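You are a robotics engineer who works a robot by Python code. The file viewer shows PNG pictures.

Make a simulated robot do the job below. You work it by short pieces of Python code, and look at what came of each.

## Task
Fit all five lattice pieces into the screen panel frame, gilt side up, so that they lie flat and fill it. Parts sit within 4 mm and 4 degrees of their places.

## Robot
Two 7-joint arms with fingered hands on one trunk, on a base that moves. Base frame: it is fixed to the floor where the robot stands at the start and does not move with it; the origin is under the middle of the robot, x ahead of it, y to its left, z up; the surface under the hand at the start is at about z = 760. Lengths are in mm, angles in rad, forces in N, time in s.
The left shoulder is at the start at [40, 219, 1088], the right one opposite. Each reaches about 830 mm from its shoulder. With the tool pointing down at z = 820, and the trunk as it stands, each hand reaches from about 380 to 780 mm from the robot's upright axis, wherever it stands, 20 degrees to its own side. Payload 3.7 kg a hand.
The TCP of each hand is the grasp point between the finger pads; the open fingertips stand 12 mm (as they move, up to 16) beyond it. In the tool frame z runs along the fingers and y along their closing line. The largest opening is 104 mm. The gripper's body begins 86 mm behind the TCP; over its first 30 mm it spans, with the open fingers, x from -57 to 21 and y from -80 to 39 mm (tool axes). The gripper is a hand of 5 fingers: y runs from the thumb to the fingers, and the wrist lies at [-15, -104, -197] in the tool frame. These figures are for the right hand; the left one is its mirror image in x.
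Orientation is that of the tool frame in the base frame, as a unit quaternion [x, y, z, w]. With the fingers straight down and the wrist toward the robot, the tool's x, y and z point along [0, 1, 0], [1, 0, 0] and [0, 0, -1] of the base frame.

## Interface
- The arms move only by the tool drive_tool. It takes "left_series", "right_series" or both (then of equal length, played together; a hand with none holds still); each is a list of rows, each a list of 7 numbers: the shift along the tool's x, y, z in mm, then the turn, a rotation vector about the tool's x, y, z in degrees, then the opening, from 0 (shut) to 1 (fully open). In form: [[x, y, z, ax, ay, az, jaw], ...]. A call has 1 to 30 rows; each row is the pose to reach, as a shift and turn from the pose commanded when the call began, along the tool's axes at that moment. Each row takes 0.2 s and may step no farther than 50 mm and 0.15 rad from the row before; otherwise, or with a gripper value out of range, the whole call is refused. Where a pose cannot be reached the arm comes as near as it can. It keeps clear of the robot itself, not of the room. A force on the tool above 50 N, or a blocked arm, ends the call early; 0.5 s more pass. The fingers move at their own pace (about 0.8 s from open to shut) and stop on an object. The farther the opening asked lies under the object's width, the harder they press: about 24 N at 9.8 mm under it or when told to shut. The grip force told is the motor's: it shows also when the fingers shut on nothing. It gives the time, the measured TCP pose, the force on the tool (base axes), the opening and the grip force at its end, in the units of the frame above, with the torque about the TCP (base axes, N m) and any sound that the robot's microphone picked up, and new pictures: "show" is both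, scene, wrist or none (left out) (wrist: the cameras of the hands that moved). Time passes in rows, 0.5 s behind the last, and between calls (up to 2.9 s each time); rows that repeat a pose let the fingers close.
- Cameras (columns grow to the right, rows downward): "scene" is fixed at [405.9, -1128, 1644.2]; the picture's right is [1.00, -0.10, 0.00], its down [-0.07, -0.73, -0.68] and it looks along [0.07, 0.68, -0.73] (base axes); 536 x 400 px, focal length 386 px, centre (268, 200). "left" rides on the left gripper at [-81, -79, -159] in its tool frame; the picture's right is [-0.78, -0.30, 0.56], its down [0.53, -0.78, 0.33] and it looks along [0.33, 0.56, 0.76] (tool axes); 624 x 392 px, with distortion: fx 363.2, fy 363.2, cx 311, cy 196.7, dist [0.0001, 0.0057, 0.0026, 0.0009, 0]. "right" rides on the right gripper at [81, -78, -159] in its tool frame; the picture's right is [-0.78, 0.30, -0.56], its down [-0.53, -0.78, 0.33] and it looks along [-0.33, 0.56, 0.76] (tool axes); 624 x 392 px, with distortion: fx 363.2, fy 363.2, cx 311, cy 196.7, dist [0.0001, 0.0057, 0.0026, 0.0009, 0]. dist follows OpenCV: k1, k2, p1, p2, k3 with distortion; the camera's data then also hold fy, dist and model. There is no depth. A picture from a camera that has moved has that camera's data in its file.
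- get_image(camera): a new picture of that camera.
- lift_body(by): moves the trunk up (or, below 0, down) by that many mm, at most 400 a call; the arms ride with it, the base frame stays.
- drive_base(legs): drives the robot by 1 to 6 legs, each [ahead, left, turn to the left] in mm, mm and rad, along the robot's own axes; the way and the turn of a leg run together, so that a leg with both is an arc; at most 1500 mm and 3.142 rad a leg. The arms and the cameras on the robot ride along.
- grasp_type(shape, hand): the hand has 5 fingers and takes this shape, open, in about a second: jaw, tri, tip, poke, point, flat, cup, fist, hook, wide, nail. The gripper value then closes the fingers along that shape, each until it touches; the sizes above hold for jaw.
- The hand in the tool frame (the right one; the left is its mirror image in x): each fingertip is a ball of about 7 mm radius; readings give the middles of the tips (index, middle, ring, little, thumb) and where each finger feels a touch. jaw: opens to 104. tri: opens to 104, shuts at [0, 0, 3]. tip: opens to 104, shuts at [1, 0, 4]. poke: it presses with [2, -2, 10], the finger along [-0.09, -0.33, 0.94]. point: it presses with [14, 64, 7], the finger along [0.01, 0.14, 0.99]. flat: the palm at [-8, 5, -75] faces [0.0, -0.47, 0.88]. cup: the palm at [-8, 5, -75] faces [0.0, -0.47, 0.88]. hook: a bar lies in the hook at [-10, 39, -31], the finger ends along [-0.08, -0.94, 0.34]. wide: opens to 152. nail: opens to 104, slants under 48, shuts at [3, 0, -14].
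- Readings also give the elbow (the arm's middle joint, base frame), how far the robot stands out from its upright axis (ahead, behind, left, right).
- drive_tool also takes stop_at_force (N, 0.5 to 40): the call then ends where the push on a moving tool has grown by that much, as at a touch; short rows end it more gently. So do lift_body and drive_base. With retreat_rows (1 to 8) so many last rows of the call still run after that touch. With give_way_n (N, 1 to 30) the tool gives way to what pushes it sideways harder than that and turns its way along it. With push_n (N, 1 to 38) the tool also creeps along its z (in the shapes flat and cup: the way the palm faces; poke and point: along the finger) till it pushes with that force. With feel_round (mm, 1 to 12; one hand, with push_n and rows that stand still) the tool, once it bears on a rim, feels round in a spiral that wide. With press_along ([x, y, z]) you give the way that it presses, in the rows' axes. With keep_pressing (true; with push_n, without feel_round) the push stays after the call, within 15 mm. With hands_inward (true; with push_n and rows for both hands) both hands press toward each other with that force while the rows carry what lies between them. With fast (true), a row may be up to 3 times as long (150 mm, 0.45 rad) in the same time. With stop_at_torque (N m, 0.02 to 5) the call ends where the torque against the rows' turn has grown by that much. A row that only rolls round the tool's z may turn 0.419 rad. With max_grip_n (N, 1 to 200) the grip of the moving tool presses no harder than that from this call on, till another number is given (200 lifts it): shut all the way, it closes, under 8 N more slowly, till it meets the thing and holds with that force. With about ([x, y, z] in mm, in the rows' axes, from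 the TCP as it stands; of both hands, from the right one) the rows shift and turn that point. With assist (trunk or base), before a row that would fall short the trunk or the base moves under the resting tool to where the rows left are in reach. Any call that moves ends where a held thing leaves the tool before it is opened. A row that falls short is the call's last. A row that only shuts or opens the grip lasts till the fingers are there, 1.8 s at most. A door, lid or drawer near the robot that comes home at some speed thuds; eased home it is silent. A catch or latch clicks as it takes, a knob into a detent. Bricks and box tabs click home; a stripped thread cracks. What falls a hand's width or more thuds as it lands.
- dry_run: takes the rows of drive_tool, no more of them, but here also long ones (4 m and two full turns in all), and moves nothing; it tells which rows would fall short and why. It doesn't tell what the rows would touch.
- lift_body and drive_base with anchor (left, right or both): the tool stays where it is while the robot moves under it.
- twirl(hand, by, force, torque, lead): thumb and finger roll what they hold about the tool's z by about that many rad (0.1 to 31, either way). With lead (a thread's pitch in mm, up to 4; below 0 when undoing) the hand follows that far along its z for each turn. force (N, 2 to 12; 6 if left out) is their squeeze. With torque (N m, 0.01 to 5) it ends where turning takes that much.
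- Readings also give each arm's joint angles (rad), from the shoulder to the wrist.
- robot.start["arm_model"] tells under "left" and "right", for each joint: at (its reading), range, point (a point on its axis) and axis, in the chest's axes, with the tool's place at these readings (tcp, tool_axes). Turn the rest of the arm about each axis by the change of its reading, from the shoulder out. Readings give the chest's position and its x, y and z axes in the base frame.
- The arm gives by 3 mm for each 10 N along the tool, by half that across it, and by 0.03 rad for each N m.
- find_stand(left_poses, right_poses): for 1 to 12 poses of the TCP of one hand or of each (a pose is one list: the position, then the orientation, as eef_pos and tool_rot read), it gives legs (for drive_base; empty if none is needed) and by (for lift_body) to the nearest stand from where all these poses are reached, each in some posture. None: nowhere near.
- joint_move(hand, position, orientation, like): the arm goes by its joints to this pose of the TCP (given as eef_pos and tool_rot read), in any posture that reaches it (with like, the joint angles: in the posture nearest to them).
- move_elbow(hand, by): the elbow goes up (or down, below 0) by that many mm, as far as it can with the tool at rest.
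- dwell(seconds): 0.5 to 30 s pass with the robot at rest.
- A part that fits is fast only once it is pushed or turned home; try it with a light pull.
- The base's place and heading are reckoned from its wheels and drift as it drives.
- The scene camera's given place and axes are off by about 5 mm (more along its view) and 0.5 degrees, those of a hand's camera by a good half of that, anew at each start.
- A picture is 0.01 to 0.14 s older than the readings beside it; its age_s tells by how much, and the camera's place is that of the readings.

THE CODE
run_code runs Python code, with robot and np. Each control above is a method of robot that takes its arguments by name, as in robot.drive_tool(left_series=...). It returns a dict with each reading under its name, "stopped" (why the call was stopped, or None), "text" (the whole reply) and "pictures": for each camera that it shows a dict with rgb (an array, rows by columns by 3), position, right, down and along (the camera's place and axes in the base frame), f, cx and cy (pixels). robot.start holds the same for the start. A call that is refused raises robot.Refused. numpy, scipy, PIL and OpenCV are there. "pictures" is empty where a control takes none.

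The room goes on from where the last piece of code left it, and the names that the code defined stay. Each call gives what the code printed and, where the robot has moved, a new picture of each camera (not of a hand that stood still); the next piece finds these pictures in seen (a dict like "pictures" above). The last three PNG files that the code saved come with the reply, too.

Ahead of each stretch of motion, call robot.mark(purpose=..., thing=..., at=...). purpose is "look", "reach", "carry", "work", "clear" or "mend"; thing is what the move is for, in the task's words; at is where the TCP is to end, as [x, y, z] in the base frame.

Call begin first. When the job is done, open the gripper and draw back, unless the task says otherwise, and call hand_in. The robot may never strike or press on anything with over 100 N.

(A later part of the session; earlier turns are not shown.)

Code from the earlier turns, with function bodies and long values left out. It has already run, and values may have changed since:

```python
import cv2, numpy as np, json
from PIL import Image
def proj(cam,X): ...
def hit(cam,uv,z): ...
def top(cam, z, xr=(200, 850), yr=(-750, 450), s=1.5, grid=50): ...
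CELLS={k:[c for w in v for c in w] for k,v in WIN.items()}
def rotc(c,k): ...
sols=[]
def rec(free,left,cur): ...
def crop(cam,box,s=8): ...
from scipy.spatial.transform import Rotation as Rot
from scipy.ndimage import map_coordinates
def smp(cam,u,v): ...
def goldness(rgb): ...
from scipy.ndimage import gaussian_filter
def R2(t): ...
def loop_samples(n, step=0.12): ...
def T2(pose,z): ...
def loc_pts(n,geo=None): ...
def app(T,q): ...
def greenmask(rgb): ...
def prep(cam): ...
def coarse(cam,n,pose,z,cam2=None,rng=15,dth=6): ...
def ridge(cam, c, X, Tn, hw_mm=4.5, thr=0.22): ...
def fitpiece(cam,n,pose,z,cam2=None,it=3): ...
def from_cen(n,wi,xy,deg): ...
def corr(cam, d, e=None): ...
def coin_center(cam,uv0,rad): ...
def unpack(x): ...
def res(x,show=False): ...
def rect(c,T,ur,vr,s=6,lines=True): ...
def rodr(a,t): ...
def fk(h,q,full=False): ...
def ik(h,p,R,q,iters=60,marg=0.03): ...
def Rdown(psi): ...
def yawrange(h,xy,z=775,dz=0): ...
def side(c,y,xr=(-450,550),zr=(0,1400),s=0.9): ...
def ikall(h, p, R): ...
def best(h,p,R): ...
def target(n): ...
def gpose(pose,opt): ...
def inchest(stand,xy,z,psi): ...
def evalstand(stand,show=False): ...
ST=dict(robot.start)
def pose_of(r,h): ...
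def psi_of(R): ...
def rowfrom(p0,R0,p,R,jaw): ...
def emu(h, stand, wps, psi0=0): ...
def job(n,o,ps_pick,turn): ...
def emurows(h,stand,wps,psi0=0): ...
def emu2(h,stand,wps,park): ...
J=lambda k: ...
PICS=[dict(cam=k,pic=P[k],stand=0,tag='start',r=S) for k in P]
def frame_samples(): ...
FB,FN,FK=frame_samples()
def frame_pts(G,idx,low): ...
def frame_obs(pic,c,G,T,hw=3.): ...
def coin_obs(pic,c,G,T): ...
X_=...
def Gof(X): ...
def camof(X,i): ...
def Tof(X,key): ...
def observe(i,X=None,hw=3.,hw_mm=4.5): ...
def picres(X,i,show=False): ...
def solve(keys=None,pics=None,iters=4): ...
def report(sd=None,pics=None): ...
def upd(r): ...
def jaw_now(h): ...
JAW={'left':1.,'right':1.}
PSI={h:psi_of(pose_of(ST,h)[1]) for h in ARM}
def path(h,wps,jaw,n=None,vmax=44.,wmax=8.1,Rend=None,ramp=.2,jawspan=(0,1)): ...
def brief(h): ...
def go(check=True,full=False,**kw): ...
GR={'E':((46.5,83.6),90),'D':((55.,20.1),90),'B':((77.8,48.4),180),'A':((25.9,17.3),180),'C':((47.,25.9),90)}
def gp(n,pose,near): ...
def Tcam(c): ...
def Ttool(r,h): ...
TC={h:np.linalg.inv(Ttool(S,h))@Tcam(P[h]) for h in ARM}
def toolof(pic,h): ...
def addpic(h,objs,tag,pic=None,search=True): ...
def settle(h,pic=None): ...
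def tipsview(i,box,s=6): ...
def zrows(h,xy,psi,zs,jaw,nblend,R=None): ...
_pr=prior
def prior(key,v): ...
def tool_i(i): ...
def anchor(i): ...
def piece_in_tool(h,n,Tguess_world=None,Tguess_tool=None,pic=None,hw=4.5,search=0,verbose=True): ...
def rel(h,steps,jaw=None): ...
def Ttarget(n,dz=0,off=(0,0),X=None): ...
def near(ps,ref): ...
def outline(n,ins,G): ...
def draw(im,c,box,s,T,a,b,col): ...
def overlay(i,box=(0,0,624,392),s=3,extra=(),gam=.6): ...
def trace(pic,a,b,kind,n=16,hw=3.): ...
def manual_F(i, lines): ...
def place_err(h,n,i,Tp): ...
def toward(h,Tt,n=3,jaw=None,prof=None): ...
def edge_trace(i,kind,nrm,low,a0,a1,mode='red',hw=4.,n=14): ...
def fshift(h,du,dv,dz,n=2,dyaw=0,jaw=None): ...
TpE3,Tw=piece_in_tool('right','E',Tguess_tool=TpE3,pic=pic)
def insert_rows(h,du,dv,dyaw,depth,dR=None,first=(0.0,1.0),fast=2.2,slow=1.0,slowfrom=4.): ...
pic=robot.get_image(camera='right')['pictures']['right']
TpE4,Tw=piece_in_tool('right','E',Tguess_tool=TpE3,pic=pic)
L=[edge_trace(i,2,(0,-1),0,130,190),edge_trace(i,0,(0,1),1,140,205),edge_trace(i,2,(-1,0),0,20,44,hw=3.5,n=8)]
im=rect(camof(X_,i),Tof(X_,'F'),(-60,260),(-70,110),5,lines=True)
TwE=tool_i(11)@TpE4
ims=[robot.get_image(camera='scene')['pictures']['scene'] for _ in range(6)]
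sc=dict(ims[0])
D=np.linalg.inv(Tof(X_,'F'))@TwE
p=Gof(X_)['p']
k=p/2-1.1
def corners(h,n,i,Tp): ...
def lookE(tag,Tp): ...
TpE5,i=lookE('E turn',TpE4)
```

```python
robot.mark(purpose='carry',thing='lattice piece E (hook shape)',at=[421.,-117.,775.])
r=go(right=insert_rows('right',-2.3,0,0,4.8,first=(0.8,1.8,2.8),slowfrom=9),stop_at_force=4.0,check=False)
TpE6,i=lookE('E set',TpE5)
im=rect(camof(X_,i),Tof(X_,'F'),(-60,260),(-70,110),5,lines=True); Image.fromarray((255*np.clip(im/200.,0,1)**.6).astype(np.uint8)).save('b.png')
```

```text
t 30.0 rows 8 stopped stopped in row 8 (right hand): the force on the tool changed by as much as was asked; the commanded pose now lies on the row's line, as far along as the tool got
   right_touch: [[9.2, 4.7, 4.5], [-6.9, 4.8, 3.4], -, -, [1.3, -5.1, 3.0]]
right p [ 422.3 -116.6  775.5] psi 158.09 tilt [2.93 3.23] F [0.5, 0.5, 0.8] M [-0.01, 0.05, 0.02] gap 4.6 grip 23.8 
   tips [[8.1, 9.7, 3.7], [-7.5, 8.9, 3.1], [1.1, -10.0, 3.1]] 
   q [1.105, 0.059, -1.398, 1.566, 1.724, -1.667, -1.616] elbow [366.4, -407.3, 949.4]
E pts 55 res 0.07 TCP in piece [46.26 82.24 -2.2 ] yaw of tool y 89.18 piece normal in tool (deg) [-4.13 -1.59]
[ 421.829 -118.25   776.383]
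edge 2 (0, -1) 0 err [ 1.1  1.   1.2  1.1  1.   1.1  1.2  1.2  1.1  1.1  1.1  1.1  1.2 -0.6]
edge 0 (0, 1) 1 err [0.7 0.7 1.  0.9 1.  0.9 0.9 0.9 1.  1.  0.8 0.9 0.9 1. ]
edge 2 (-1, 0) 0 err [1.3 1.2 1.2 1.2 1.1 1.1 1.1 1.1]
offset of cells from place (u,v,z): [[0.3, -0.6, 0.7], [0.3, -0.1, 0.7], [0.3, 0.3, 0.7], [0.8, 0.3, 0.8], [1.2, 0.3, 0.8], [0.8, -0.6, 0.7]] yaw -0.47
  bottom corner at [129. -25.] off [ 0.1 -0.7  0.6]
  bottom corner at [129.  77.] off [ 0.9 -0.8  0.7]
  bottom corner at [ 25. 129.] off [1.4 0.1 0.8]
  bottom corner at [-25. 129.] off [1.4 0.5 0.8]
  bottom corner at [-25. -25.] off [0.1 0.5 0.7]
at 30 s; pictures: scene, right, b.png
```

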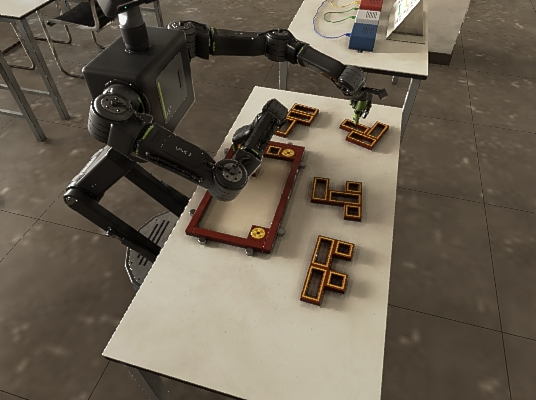

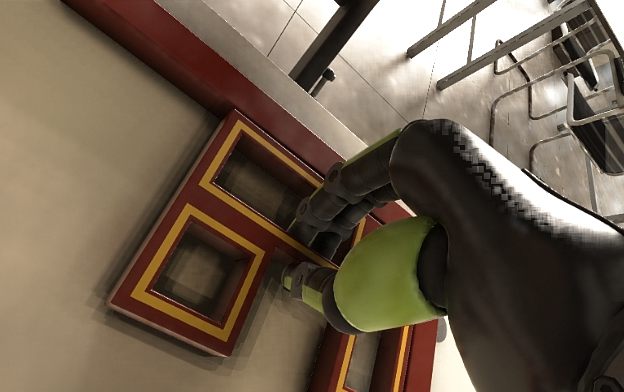

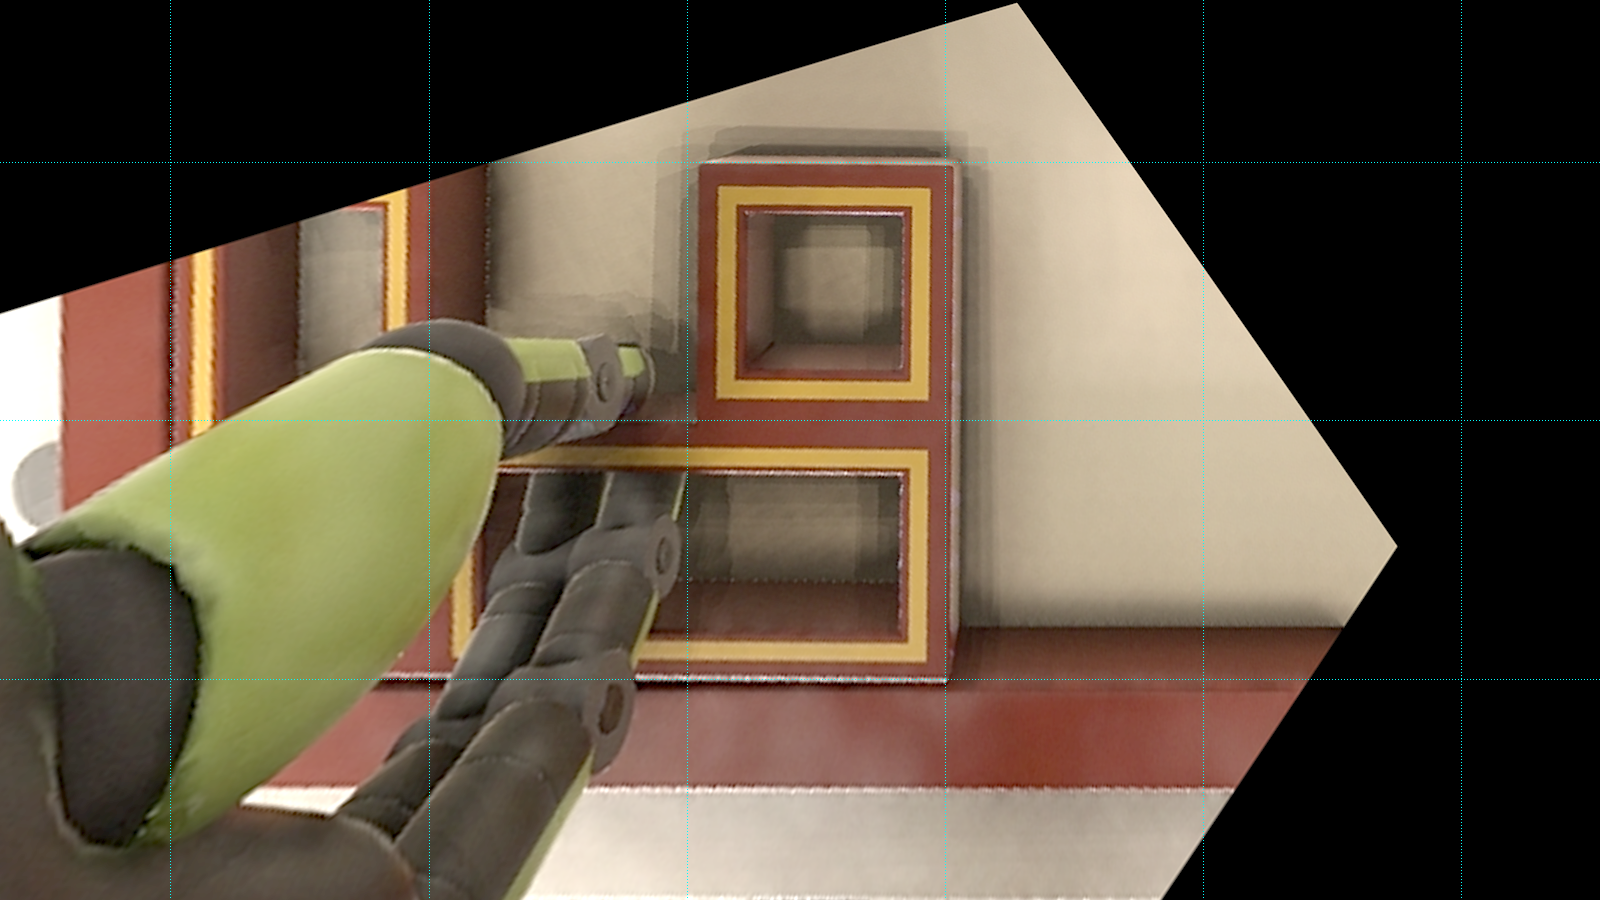

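```python
def Tworld_to_pose(T): return np.array([T[0,3],T[1,3],np.arctan2(T[1,0],T[0,0])])
X_['E1']=Tworld_to_pose(tool_i(i)@TpE6); E1seen=i
GR['D']=((54.5,21.2),90); xd,pd=gp('D',X_['D0'],-23); zt=Gof(X_)['zt']
p0=np.array(ST['right_eef_pos'])
robot.mark(purpose='clear',thing='lattice piece E (hook shape)',at=[float(p0[0]),float(p0[1]),800.])
def release(h,jaw,up=22.):
    p0,R0=pose_of(ST,h); rows=[[0,0,0,0,0,0,jaw]]+[rowfrom(p0,R0,p0+[0,0,d],R0,jaw) for d in(3,10,up)]
    return dict(rows=rows,psi=PSI[h],jaw=jaw)
r=go(right=release('right',.175),check=False)
pic=robot.get_image(camera='right')['pictures']['right']; iE=addpic('right','F E1','E released',pic); crop(pic,(0,0,624,392),2).save('a.png')
robot.mark(purpose='reach',thing='lattice piece D (F shape)',at=[*map(float,xd),zt-2])
p0=np.array(ST['right_eef_pos']); pe=np.array([*xd,zt+26]); ps0=PSI['right']
pl=path('right',[[*(p0+(pe-p0)*.1)[:2],828,ps0+(pd-ps0)*.1],[*(p0+(pe-p0)*.85)[:2],830,ps0+(pd-ps0)*.87],[*pe,pd]],.18,ramp=.15)
r=go(right=pl); print(pe,pd)
```

```text
t 31.9 rows 4 stopped None
right p [ 421.6 -115.9  798.5] psi 158.15 tilt [3.03 3.29] F [0.0, 0.4, 1.1] M [-0.01, 0.0, 0.0] gap 16.9 grip 0.0 
   tips [[9.3, 16.4, 5.2], [-9.3, 15.7, 4.3], [0.3, -17.4, 2.5]] 
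   q [1.134, 0.054, -1.367, 1.59, 1.756, -1.693, -1.576] elbow [365.8, -404.3, 959.0]
NOT RUN: right hand would fall short: row 26 (row 26: the arm is stretched; short by 8.0 mm and 4.59 rad; another posture of the arm reaches the last pose; with assist the robot looks for a place from which the rows are in reach)
right fingertips at the last pose, as now bent (base frame): [[637.0, -561.0, 798.0], [630.0, -578.0, 799.0], [602.0, -583.0, 858.0], [597.0, -593.0, 865.0], [603.0, -556.0, 800.0]]
[ 621.491 -561.265  801.188] -23.03789137803217
at 32 s; pictures: scene, right, a.png
```

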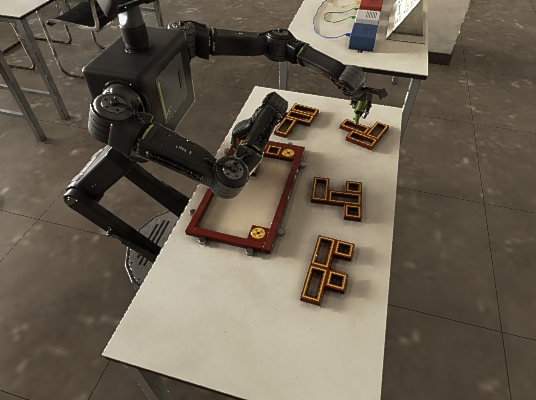

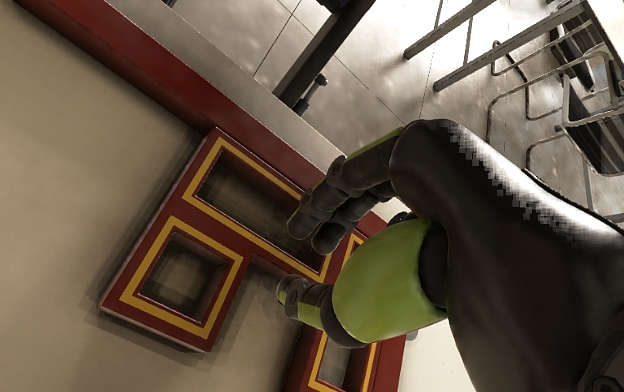

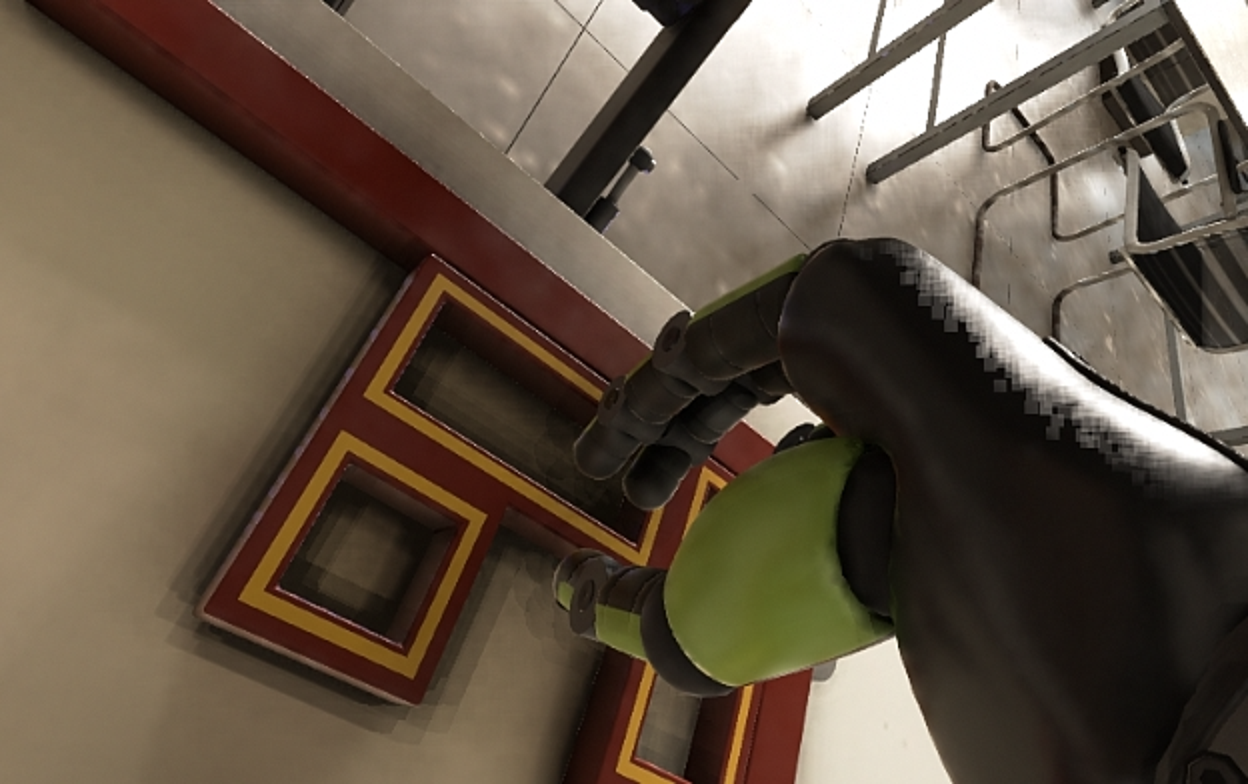

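```python
def unwrap(pl):
    prev=np.zeros(3)
    for row in pl['rows']:
        v=np.array(row[3:6]); n=np.linalg.norm(v)
        if n>90:
            w=v*(n-360)/n
            if np.linalg.norm(w-prev)<np.linalg.norm(v-prev): v=w
        row[3:6]=map(float,v); prev=v
    return pl
_path=path
def path(*a,**k): return unwrap(_path(*a,**k))
pl=path('right',[[*(p0+(pe-p0)*.1)[:2],828,ps0+(pd-ps0)*.1],[*(p0+(pe-p0)*.85)[:2],830,ps0+(pd-ps0)*.87],[*pe,pd]],.18,ramp=.15)
R_=np.array(pl['rows']); print(np.linalg.norm(np.diff(R_[:,3:6],axis=0),axis=1).max(),R_[-2:])
r=go(right=pl); print(pe,pd)
```

```text
7.904775448043486 [[ 336.473 -349.178  -18.944    6.628    2.493  180.196    0.18 ]
 [ 338.582 -351.229  -17.73     6.648    2.44   181.106    0.18 ]]
t 38.3 rows 27 stopped None
right p [ 618.1 -563.   803.1] psi -23.41 tilt [ 0.22 -0.13] F [0.3, 0.7, 1.0] M [0.0, -0.01, 0.0] gap 16.8 grip 0.1 
   tips [[9.3, 16.4, 5.2], [-9.3, 15.7, 4.3], [0.3, -17.4, 2.5]] 
   q [1.047, 0.773, -1.035, 1.45, 0.784, -1.148, 0.696] elbow [223.1, -581.2, 979.0]
[ 621.491 -561.265  801.188] -23.03789137803217
at 38 s; pictures: scene, right
```

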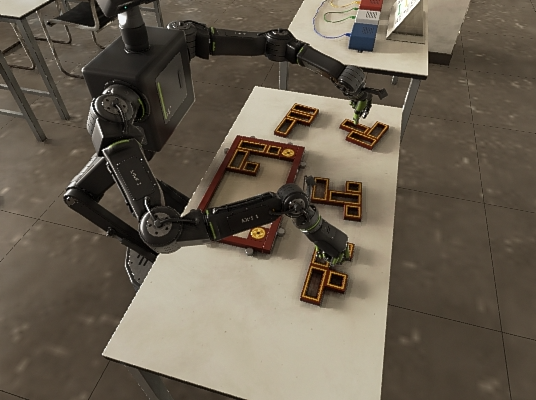

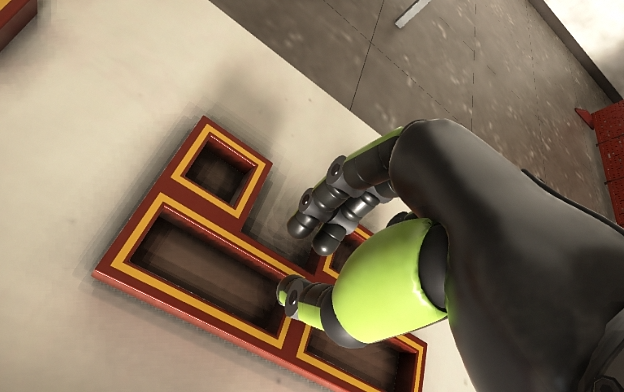

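```python
XG={'right':np.array([-1.36,3.49,3.9,-0.14,-0.11,-0.23]),'left':X_['left'].copy()}
def in_fingers(h,n,**k):
    keep=X_[h]; X_[h]=XG[h]
    try: return piece_in_tool(h,n,**k)
    finally: X_[h]=keep
def fuse(h,pic):
    T=toolof(pic,h); A=Ttool(ST,h); M=np.eye(4); M[:3,3]=(T[:3,3]+A[:3,3])/2; M[:3,:3]=Rot.from_matrix([T[:3,:3],A[:3,:3]]).mean().as_matrix()
    ST[h+'_eef_pos']=M[:3,3].round(2).tolist(); ST[h+'_tool_rot']=Rot.from_matrix(M[:3,:3]).as_quat().tolist(); return M
def descend(h,n,Tp,uv,depth,jaw,slow=5.):
    M=Ttool(ST,h); Tw=M@Tp; g=app(Tw,np.array([[*uv,0]]))[0]; ps=near(np.degrees(np.arctan2(Tw[1,0],Tw[0,0]))+GR[n][1],PSI[h])
    z0=M[2,3]; z1=g[2]-depth; zs=list(np.linspace(z0,z1+slow,int(np.ceil((z0-z1-slow)/4.6))+1)[1:])+list(z1+slow*np.array([.55,.25,0]))
    nb=int(max(2,np.sum(np.array(zs)>g[2]+13))); print('to',g.round(1),ps,'rows',len(zs),nb)
    return zrows(h,g[:2],ps,zs,jaw,nb)
pic=seen['right']; iD=addpic('right','D0','hoverD')
Tp,Tw=in_fingers('right','D',Tguess_world=Tof(X_,'D0'),search=6)
fuse('right',pic)
r=go(right=descend('right','D',Tp,GR['D'][0],2.0,.18),stop_at_force=3.0)
pic=robot.get_image(camera='right')['pictures']['right']
Tp,Tw=in_fingers('right','D',Tguess_world=Tw,pic=pic,search=3)
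```

```text
D pts 70 res 0.05 TCP in piece [57.25 18.63 27.87] yaw of tool y 89.65 piece normal in tool (deg) [-0.15  0.21]
to [ 620.4 -561.7  775.5] -23.14778292612715 rows 9 3
t 40.4 rows 9 stopped None
right p [ 622.1 -560.8  773.2] psi -22.84 tilt [ 0.06 -0.1 ] F [-0.4, 0.3, 0.5] M [0.01, 0.02, -0.02] gap 16.8 grip 0.1 
   tips [[9.3, 16.4, 5.2], [-9.3, 15.7, 4.3], [0.3, -17.4, 2.5]] 
   q [1.007, 0.744, -1.045, 1.396, 0.756, -1.084, 0.688] elbow [226.5, -571.5, 969.6]
D pts 66 res 0.06 TCP in piece [54.37 22.04 -1.85] yaw of tool y 90.16 piece normal in tool (deg) [-0.17  0.1 ]
at 40 s; pictures: scene, right
```

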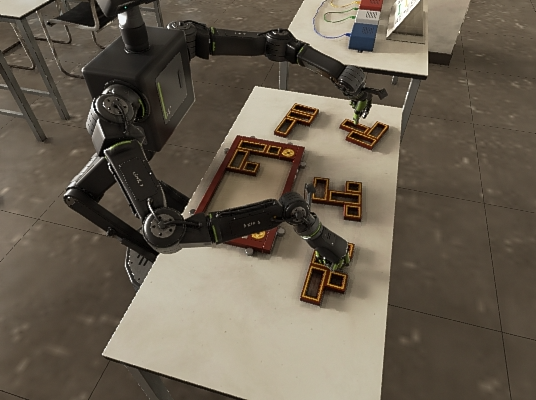

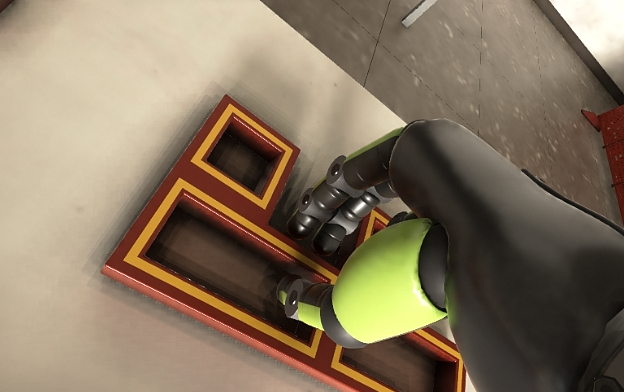

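```python
r=go(right=rel('right',[[0,-1.2,.4],[0,-1.5,.5]],0.),max_grip_n=20,check=False)
if r['right_finger_force']<12: r=go(right=rel('right',[[0,0,0]],0.),check=False)
pic=robot.get_image(camera='right')['pictures']['right']
Tp,Tw=in_fingers('right','D',Tguess_tool=Tp,pic=pic,search=3)
Tt=Ttarget('D')@np.linalg.inv(Tp)
robot.mark(purpose='carry',thing='lattice piece D (F shape)',at=[*map(float,Tt[:3,3])])
if r['right_finger_force']>12:
    r=go(right=rel('right',[[0,0,-4],[0,0,-14],[0,0,-28],[0,0,-40]]),check=False)
    pic=robot.get_image(camera='right')['pictures']['right']
    TpD,Tw=piece_in_tool('right','D',Tguess_tool=Tp,pic=pic,search=3)
```

```text
t 41.3 rows 2 stopped None
   right_touch: [[8.9, 3.4, 4.0], [-9.4, 3.1, 4.1], -, -, [0.1, -6.9, 4.3]]
right p [ 619.  -560.2  775.1] psi -22.84 tilt [ 0.06 -0.1 ] F [-0.7, 0.2, -0.6] M [-0.01, 0.01, -0.02] gap 3.3 grip 20.7 
   tips [[8.9, 7.7, 3.7], [-8.4, 7.7, 4.8], [-0.4, -12.6, 3.9]] 
   q [1.004, 0.749, -1.045, 1.408, 0.754, -1.089, 0.693] elbow [226.2, -576.7, 970.0]
D pts 70 res 0.07 TCP in piece [54.04 23.2  -1.23] yaw of tool y 88.92 piece normal in tool (deg) [-0.2   0.13]
t 42.5 rows 4 stopped None
   right_touch: [[9.2, 4.0, 3.6], [-9.4, 4.3, 3.5], -, -, [0.0, -5.3, 2.6]]
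right p [ 620.3 -561.6  812.2] psi -22.84 tilt [0.1  0.06] F [-0.3, 0.3, -2.0] M [-0.03, -0.04, -0.01] gap 2.4 grip 20.5 
   tips [[8.9, 7.7, 3.7], [-8.4, 7.7, 4.8], [-0.7, -11.2, 3.2]] 
   q [1.059, 0.764, -1.016, 1.449, 0.796, -1.173, 0.674] elbow [227.4, -576.0, 982.4]
D pts 71 res 0.05 TCP in piece [53.33 20.25 -1.32] yaw of tool y 87.95 piece normal in tool (deg) [0.32 1.74]
at 42 s; pictures: scene, right
```

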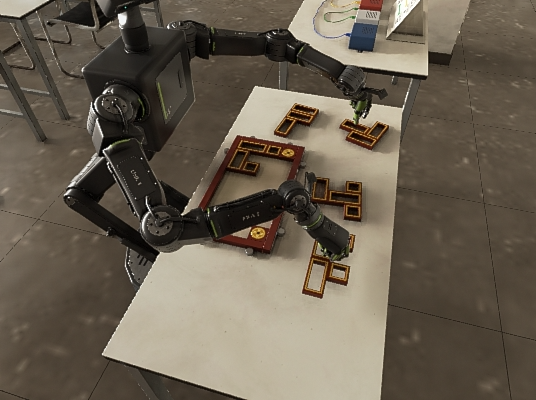

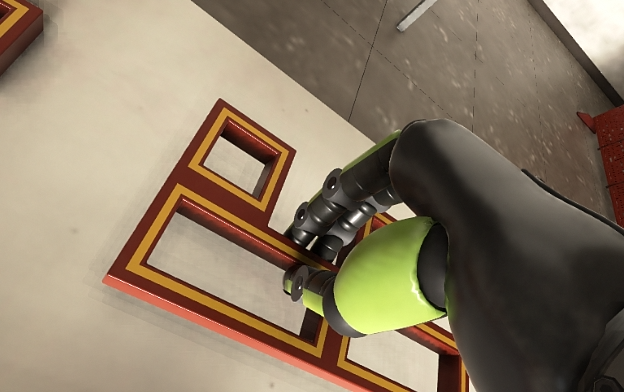

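```python
def carry(h,n,Tp,psref,dz=26,zc=835,f1=.3,f2=.88,**k):
    Tt=Ttarget(n,dz)@np.linalg.inv(Tp); pt=near(psi_of(Tt[:3,:3]),psref); p0=np.array(ST[h+'_eef_pos']); pe=Tt[:3,3]; ps0=PSI[h]; print('to',pe,pt)
    return path(h,[[*(p0+(pe-p0)*f1)[:2],zc,ps0+(pt-ps0)*f1],[*(p0+(pe-p0)*f2)[:2],zc-8,ps0+(pt-ps0)*(f2+.02)],[*pe,pt]],0.,Rend=Tt[:3,:3],ramp=.17,**k)
fuse('right',seen['right'])
r=go(right=carry('right','D',TpD,160))
```

```text
to [ 457.366 -346.021  803.144] 157.23663046313882
t 48.6 rows 27 stopped None
   right_touch: [[10.0, 2.6, 3.6], [-10.3, 3.9, 3.9], -, -, [-0.4, -5.3, 3.4]]
right p [ 460.4 -344.9  802.6] psi 156.90 tilt [-2.06  0.42] F [-1.4, 0.2, -0.6] M [0.02, 0.03, 0.03] gap 2.8 grip 19.7 
   tips [[9.5, 7.3, 3.9], [-10.4, 9.0, 4.3], [-0.7, -11.2, 3.2]] 
   q [1.354, 0.478, -1.531, 1.438, 1.976, -1.834, -2.056] elbow [318.4, -528.7, 1023.4]
at 49 s; pictures: scene, right
```

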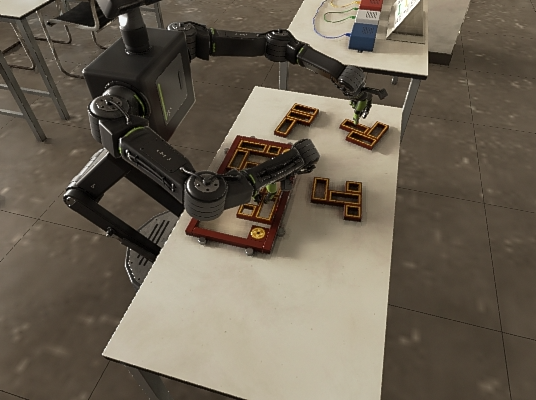

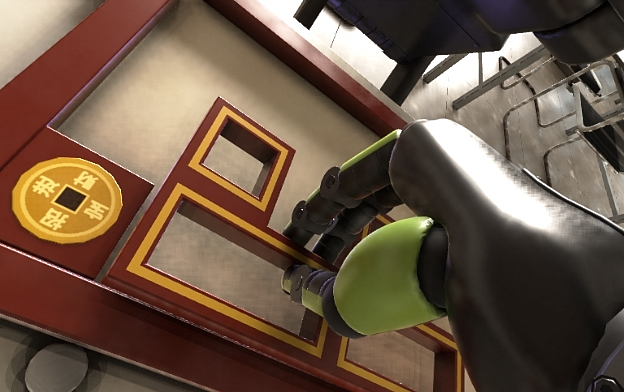

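```python
HANDPOLY={'right':np.array([(624,225),(520,160),(450,112),(400,118),(335,145),(280,205),(270,290),(300,335),(345,358),(440,335),(450,392),(624,392)])}
HANDPOLY['left']=np.array([(622-x,y+(10 if y<300 else 15)) for x,y in HANDPOLY['right']])
def occl(i,held=None,Tw=None):
    o=PICS[i]; c=camof(X_,i); G=Gof(X_); m=np.zeros(o['pic']['rgb'].shape[:2],np.uint8); p=G['p']
    if o['cam'] in HANDPOLY: cv2.fillPoly(m,[HANDPOLY[o['cam']].astype(np.int32)],1)
    if held:
        for cc in CELLS[held]:
            q=np.array([[cc[0]*p+a*p/2,cc[1]*p+b*p/2,z] for a in(-1,1) for b in(-1,1) for z in(0,-15)])
            cv2.fillConvexPoly(m,cv2.convexHull(proj(c,app(Tw,q)).round().astype(np.int32)),1)
    return cv2.dilate(m,np.ones((9,9)))>0
def frame_obs2(pic,c,G,T,hw=3.,placed=()):
    prep(pic); f=pic['rgb'].astype(float); red=f[...,0]-1.12*f[...,1]; chrom=(f[...,0]-f[...,1])/(f[...,0]+f[...,1]+10)
    idx=np.arange(len(FB)); N3=np.column_stack([FN,0*FK])@T[:3,:3].T
    X=app(T,frame_pts(G,idx,0*FK)); low=(((c['position']-X)*N3).sum(1)>0).astype(float)
    X=app(T,frame_pts(G,idx,low)); Tn=np.cross(N3,[0,0,1.])
    uv=proj(c,X); t=proj(c,X+Tn)-uv; t/=np.linalg.norm(t,axis=1,keepdims=True); nn=np.stack([-t[:,1],t[:,0]],1)
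    nn*=np.sign(((proj(c,X+N3)-uv)*nn).sum(1))[:,None]
    H,W=red.shape; m=uv.copy()
    for it,w_ in enumerate((hw+2,3.,3.)):
        s=np.linspace(-w_,w_,31); Q=m[:,None]+s[None,:,None]*nn[:,None]
        sam=lambda im:np.mean([map_coordinates(im,[Q[...,1]+k*t[:,1,None],Q[...,0]+k*t[:,0,None]],order=1,mode='nearest') for k in(-2,-1,0,1,2)],0)
        pr=sam(chrom if it==0 else red); g=-np.gradient(gaussian_filter(pr,(0,1.5)),axis=1); w=np.clip(g-.5*g.max(1,keepdims=True),0,None)+1e-12
        m=m+((w*s).sum(1)/w.sum(1))[:,None]*nn
    ch=sam(chrom); a=ch[:,:4].mean(1); b=ch[:,-4:].mean(1)
    ok=(a>.2)&(b<.13)&(a-b>.15)&(sam(red)[:,:4].mean(1)>12)&(np.linalg.norm(m-uv,axis=1)<hw+2)
    ok&=(Q[...,0].min(1)>2)&(Q[...,0].max(1)<W-3)&(Q[...,1].min(1)>2)&(Q[...,1].max(1)<H-3)&(((X-c['position'])@c['along'])>30)
    ok&=map_coordinates(pic['gm'].astype(float),[m[:,1],m[:,0]],order=0,mode='nearest')<.5
    cell=np.round(FB+FN*.4).astype(int); occ={cc for n in placed for cc in sols[0][n][3]}
    ok&=np.array([not(k<2 and tuple(cc) in occ) for cc,k in zip(cell,FK)])
    return idx[ok],low[ok],m[ok],nn[ok]
PLACED=['E']
def observe2(i,held=None,Tw=None,hw=3.,hw_mm=4.5):
    o=PICS[i]; pic=prep(o['pic']); pic['gm']=greenmask(pic['rgb'])|occl(i,held,Tw); c=camof(X_,i); G=Gof(X_); o['obs']={}; o['coins']=[]
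    for key in o['objs']:
        T=Tof(X_,key)
        if key=='F': o['obs']['F']=frame_obs2(pic,c,G,T,hw,PLACED); o['coins']=coin_obs(pic,c,G,T)
        else:
            q,t=loc_pts(key[0],G); ob=ridge(pic,c,app(T,q),t@T[:3,:3].T,hw_mm=hw_mm)
            if len(ob[0])>=6: o['obs'][key]=ob
    pic['gm']=greenmask(pic['rgb'])
def prior(key,v):
    if key[0]=='e':
        i=int(key[1:]); mu=PICS[i].get('mu'); return v/[.8,.8,.8,.1,.1,.1] if mu is None else (v-mu)/[.7,.7,.7,.09,.09,.09]
    return _pr(key,v)
def addfused(h,objs,tag,pic):
    i=addpic(h,objs,tag,pic); T=toolof(pic,h); A=Ttool(ST,h); rv=Rot.from_matrix(A[:3,:3]@T[:3,:3].T).as_rotvec()
    PICS[i]['mu']=np.concatenate([((A@TC[h])[:3,3]-pic['position'])/2,np.degrees(rv)/2]); X_[f'e{i}']=PICS[i]['mu'].copy(); return i
def look(h,n,Tp,objs,tag,pic=None,show=True,search=0,free=()):
    pic=pic or robot.get_image(camera=h)['pictures'][h]
    Tp,_=piece_in_tool(h,n,Tguess_tool=Tp,pic=pic,search=search)
    i=addfused(h,objs,tag,pic)
    for hw in(5.,2.):
        observe2(i,n,tool_i(i)@Tp,hw=hw,hw_mm=4.5+(hw>3)*1.5); solve(keys=[f'e{i}',*free],pics=[i] if not free else [j for j,o in enumerate(PICS) if j==i or set(free)&set(o.get('obs',{}))])
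    picres(X_,i,True); anchor(i); corners(h,n,i,Tp)
    if show: overlay(i,extra=[(n,tool_i(i)@Tp,(0,255,0))]).save('a.png')
    return Tp,i
PICS[iD]['obs']={}; PICS[iE]['obs']={}
TpD,i=look('right','D',TpD,'F','hoverD-place',seen['right'],search=3)
```

```text
D pts 68 res 0.08 TCP in piece [53.48 20.29 -1.37] yaw of tool y 87.48 piece normal in tool (deg) [-1.14  2.12]
16 right hoverD-place  F:39/0.15 e [ 2.06 -0.33  0.73 -0.08 -0.05 -0.03]
  bottom corner at [337. 181.] off [-1.9  3.7 28.4]
  bottom corner at [131. 181.] off [-1.9  3.4 22.9]
  bottom corner at [131. 131.] off [-1.8  3.4 22.9]
  bottom corner at [183.  79.] off [-1.7  3.5 24.2]
  bottom corner at [337.  79.] off [-1.7  3.7 28.3]
at 49 s; pictures: a.png
```

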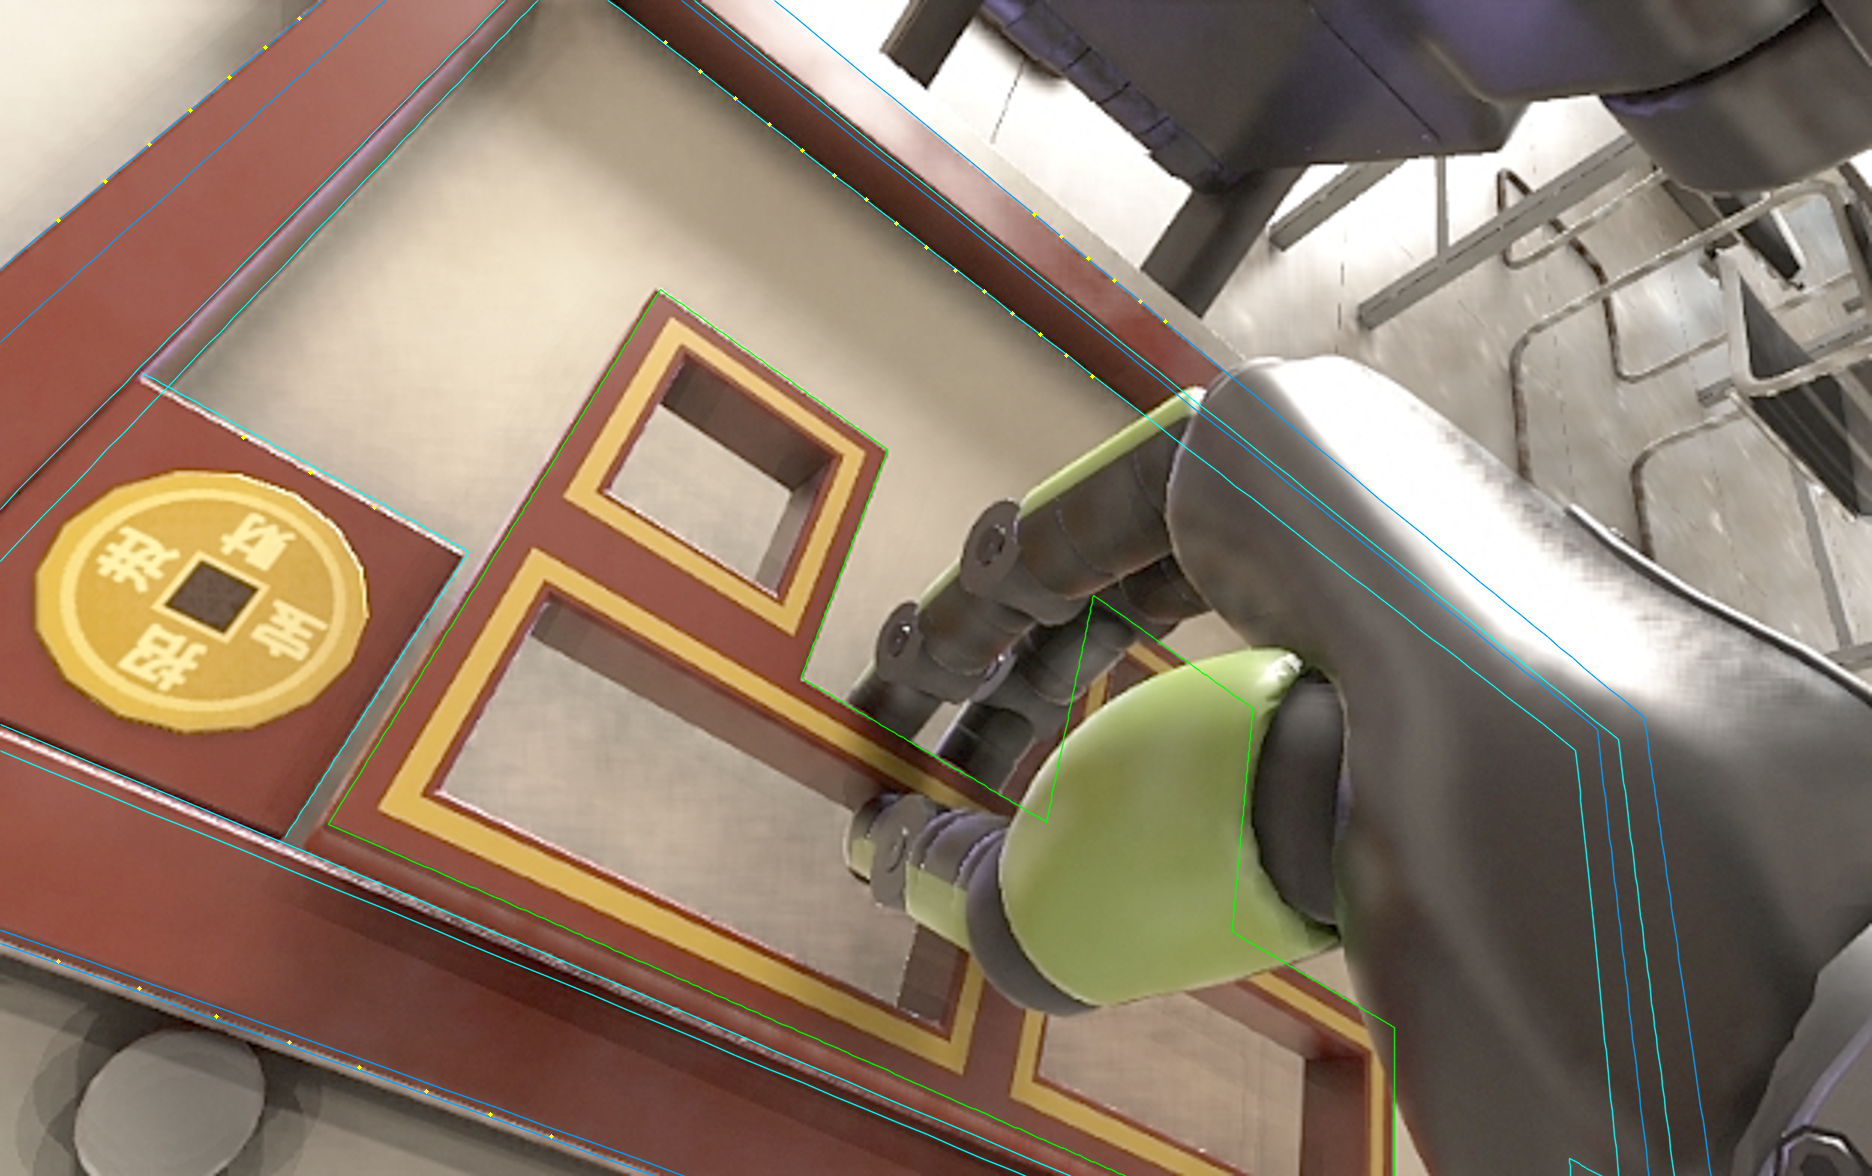

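```python
Tt=Ttarget('D',19.5,(-0.3,-0.5))@np.linalg.inv(TpD)
r=go(right=toward('right',Tt,3))
TpD,i=look('right','D',TpD,'F','D low')
```

```text
t 49.5 rows 3 stopped None
   right_touch: [[10.4, 2.6, 3.8], [-9.7, 3.7, 3.8], -, -, [-0.2, -6.3, 2.2]]
right p [ 454.9 -345.4  795. ] psi 156.85 tilt [-1.26  1.5 ] F [1.1, 0.0, -0.2] M [-0.02, 0.0, -0.04] gap 2.8 grip 19.5 
   tips [[9.5, 7.3, 3.9], [-10.4, 9.0, 4.3], [-0.7, -11.2, 3.2]] 
   q [1.337, 0.506, -1.525, 1.466, 1.967, -1.812, -2.07] elbow [310.6, -534.0, 1023.0]
D pts 68 res 0.08 TCP in piece [53.5  20.32 -1.42] yaw of tool y 87.47 piece normal in tool (deg) [-1.21  2.16]
17 right D low  F:41/0.15 e [ 1.43 -0.26  0.79 -0.12 -0.05  0.07]
  bottom corner at [337. 181.] off [ 0.8 -0.7 20.4]
  bottom corner at [131. 181.] off [ 0.8 -0.8 19.4]
  bottom corner at [131. 131.] off [ 0.8 -0.8 19.1]
  bottom corner at [183.  79.] off [ 0.8 -0.8 19. ]
  bottom corner at [337.  79.] off [ 0.8 -0.7 19.7]
at 50 s; pictures: scene, right, a.png
```

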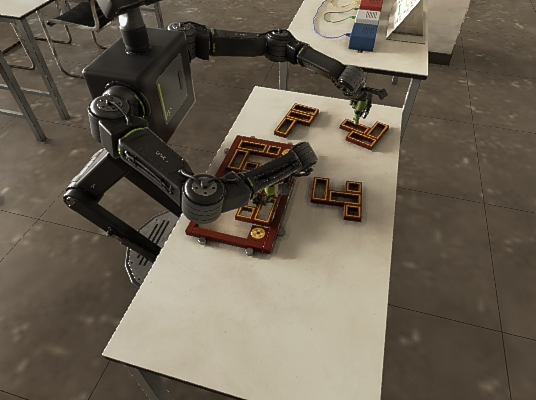

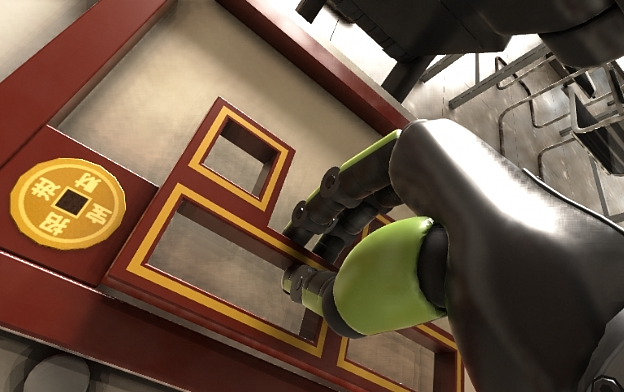

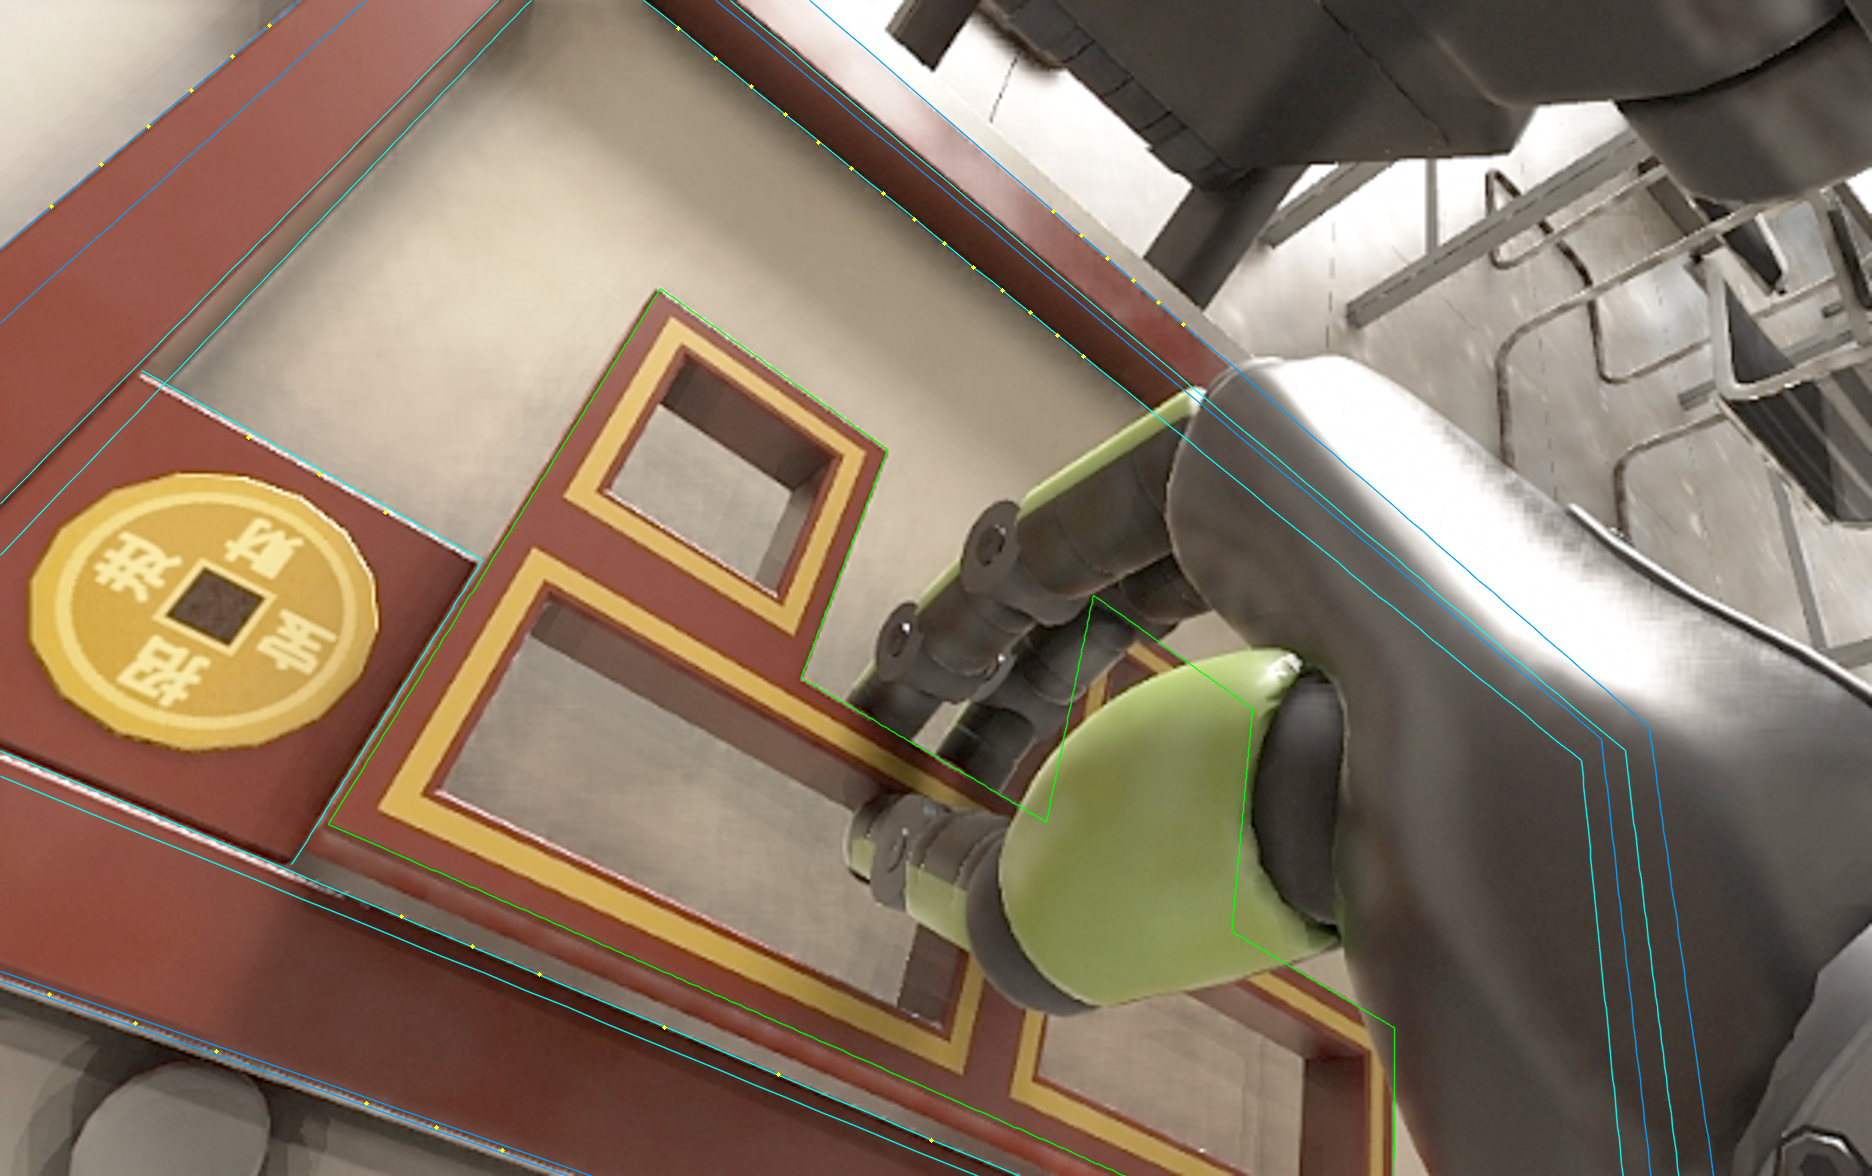

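```python
r=go(right=insert_rows('right',-0.9,0.6,0,19.3,first=(1.5,3.5),fast=2.5,slowfrom=3.),stop_at_force=3.5,check=False)
TpD,i=look('right','D',TpD,'F','D down',search=1.5)
```

```text
t 52.5 rows 12 stopped stopped in row 12 (right hand): the force on the tool changed by as much as was asked; the commanded pose now lies on the row's line, as far along as the tool got
   right_touch: [[8.1, 4.1, 3.6], [-10.2, 3.5, 4.4], -, -, [-0.7, -6.1, 3.8]]
right p [ 454.8 -344.7  775.7] psi 156.92 tilt [-1.3   1.75] F [0.2, 0.3, 0.9] M [-0.02, 0.02, 0.01] gap 3.0 grip 20.3 
   tips [[7.9, 8.8, 3.8], [-9.8, 8.4, 4.0], [-0.7, -11.2, 3.2]] 
   q [1.302, 0.496, -1.531, 1.445, 1.936, -1.791, -2.093] elbow [309.7, -528.5, 1015.4]
D pts 67 res 0.08 TCP in piece [52.93 20.32 -1.48] yaw of tool y 88.48 piece normal in tool (deg) [-1.15  1.8 ]
18 right D down  F:32/0.19 e [ 1.7  -0.61 -0.26 -0.01 -0.08  0.07]
  bottom corner at [337. 181.] off [ 0.1 -2.6  0.9]
  bottom corner at [131. 181.] off [0.2 0.9 0.6]
  bottom corner at [131. 131.] off [-0.7  0.9  0.6]
  bottom corner at [183.  79.] off [-1.6  0.   0.7]
  bottom corner at [337.  79.] off [-1.6 -2.6  0.9]
at 52 s; pictures: scene, right, a.png
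```

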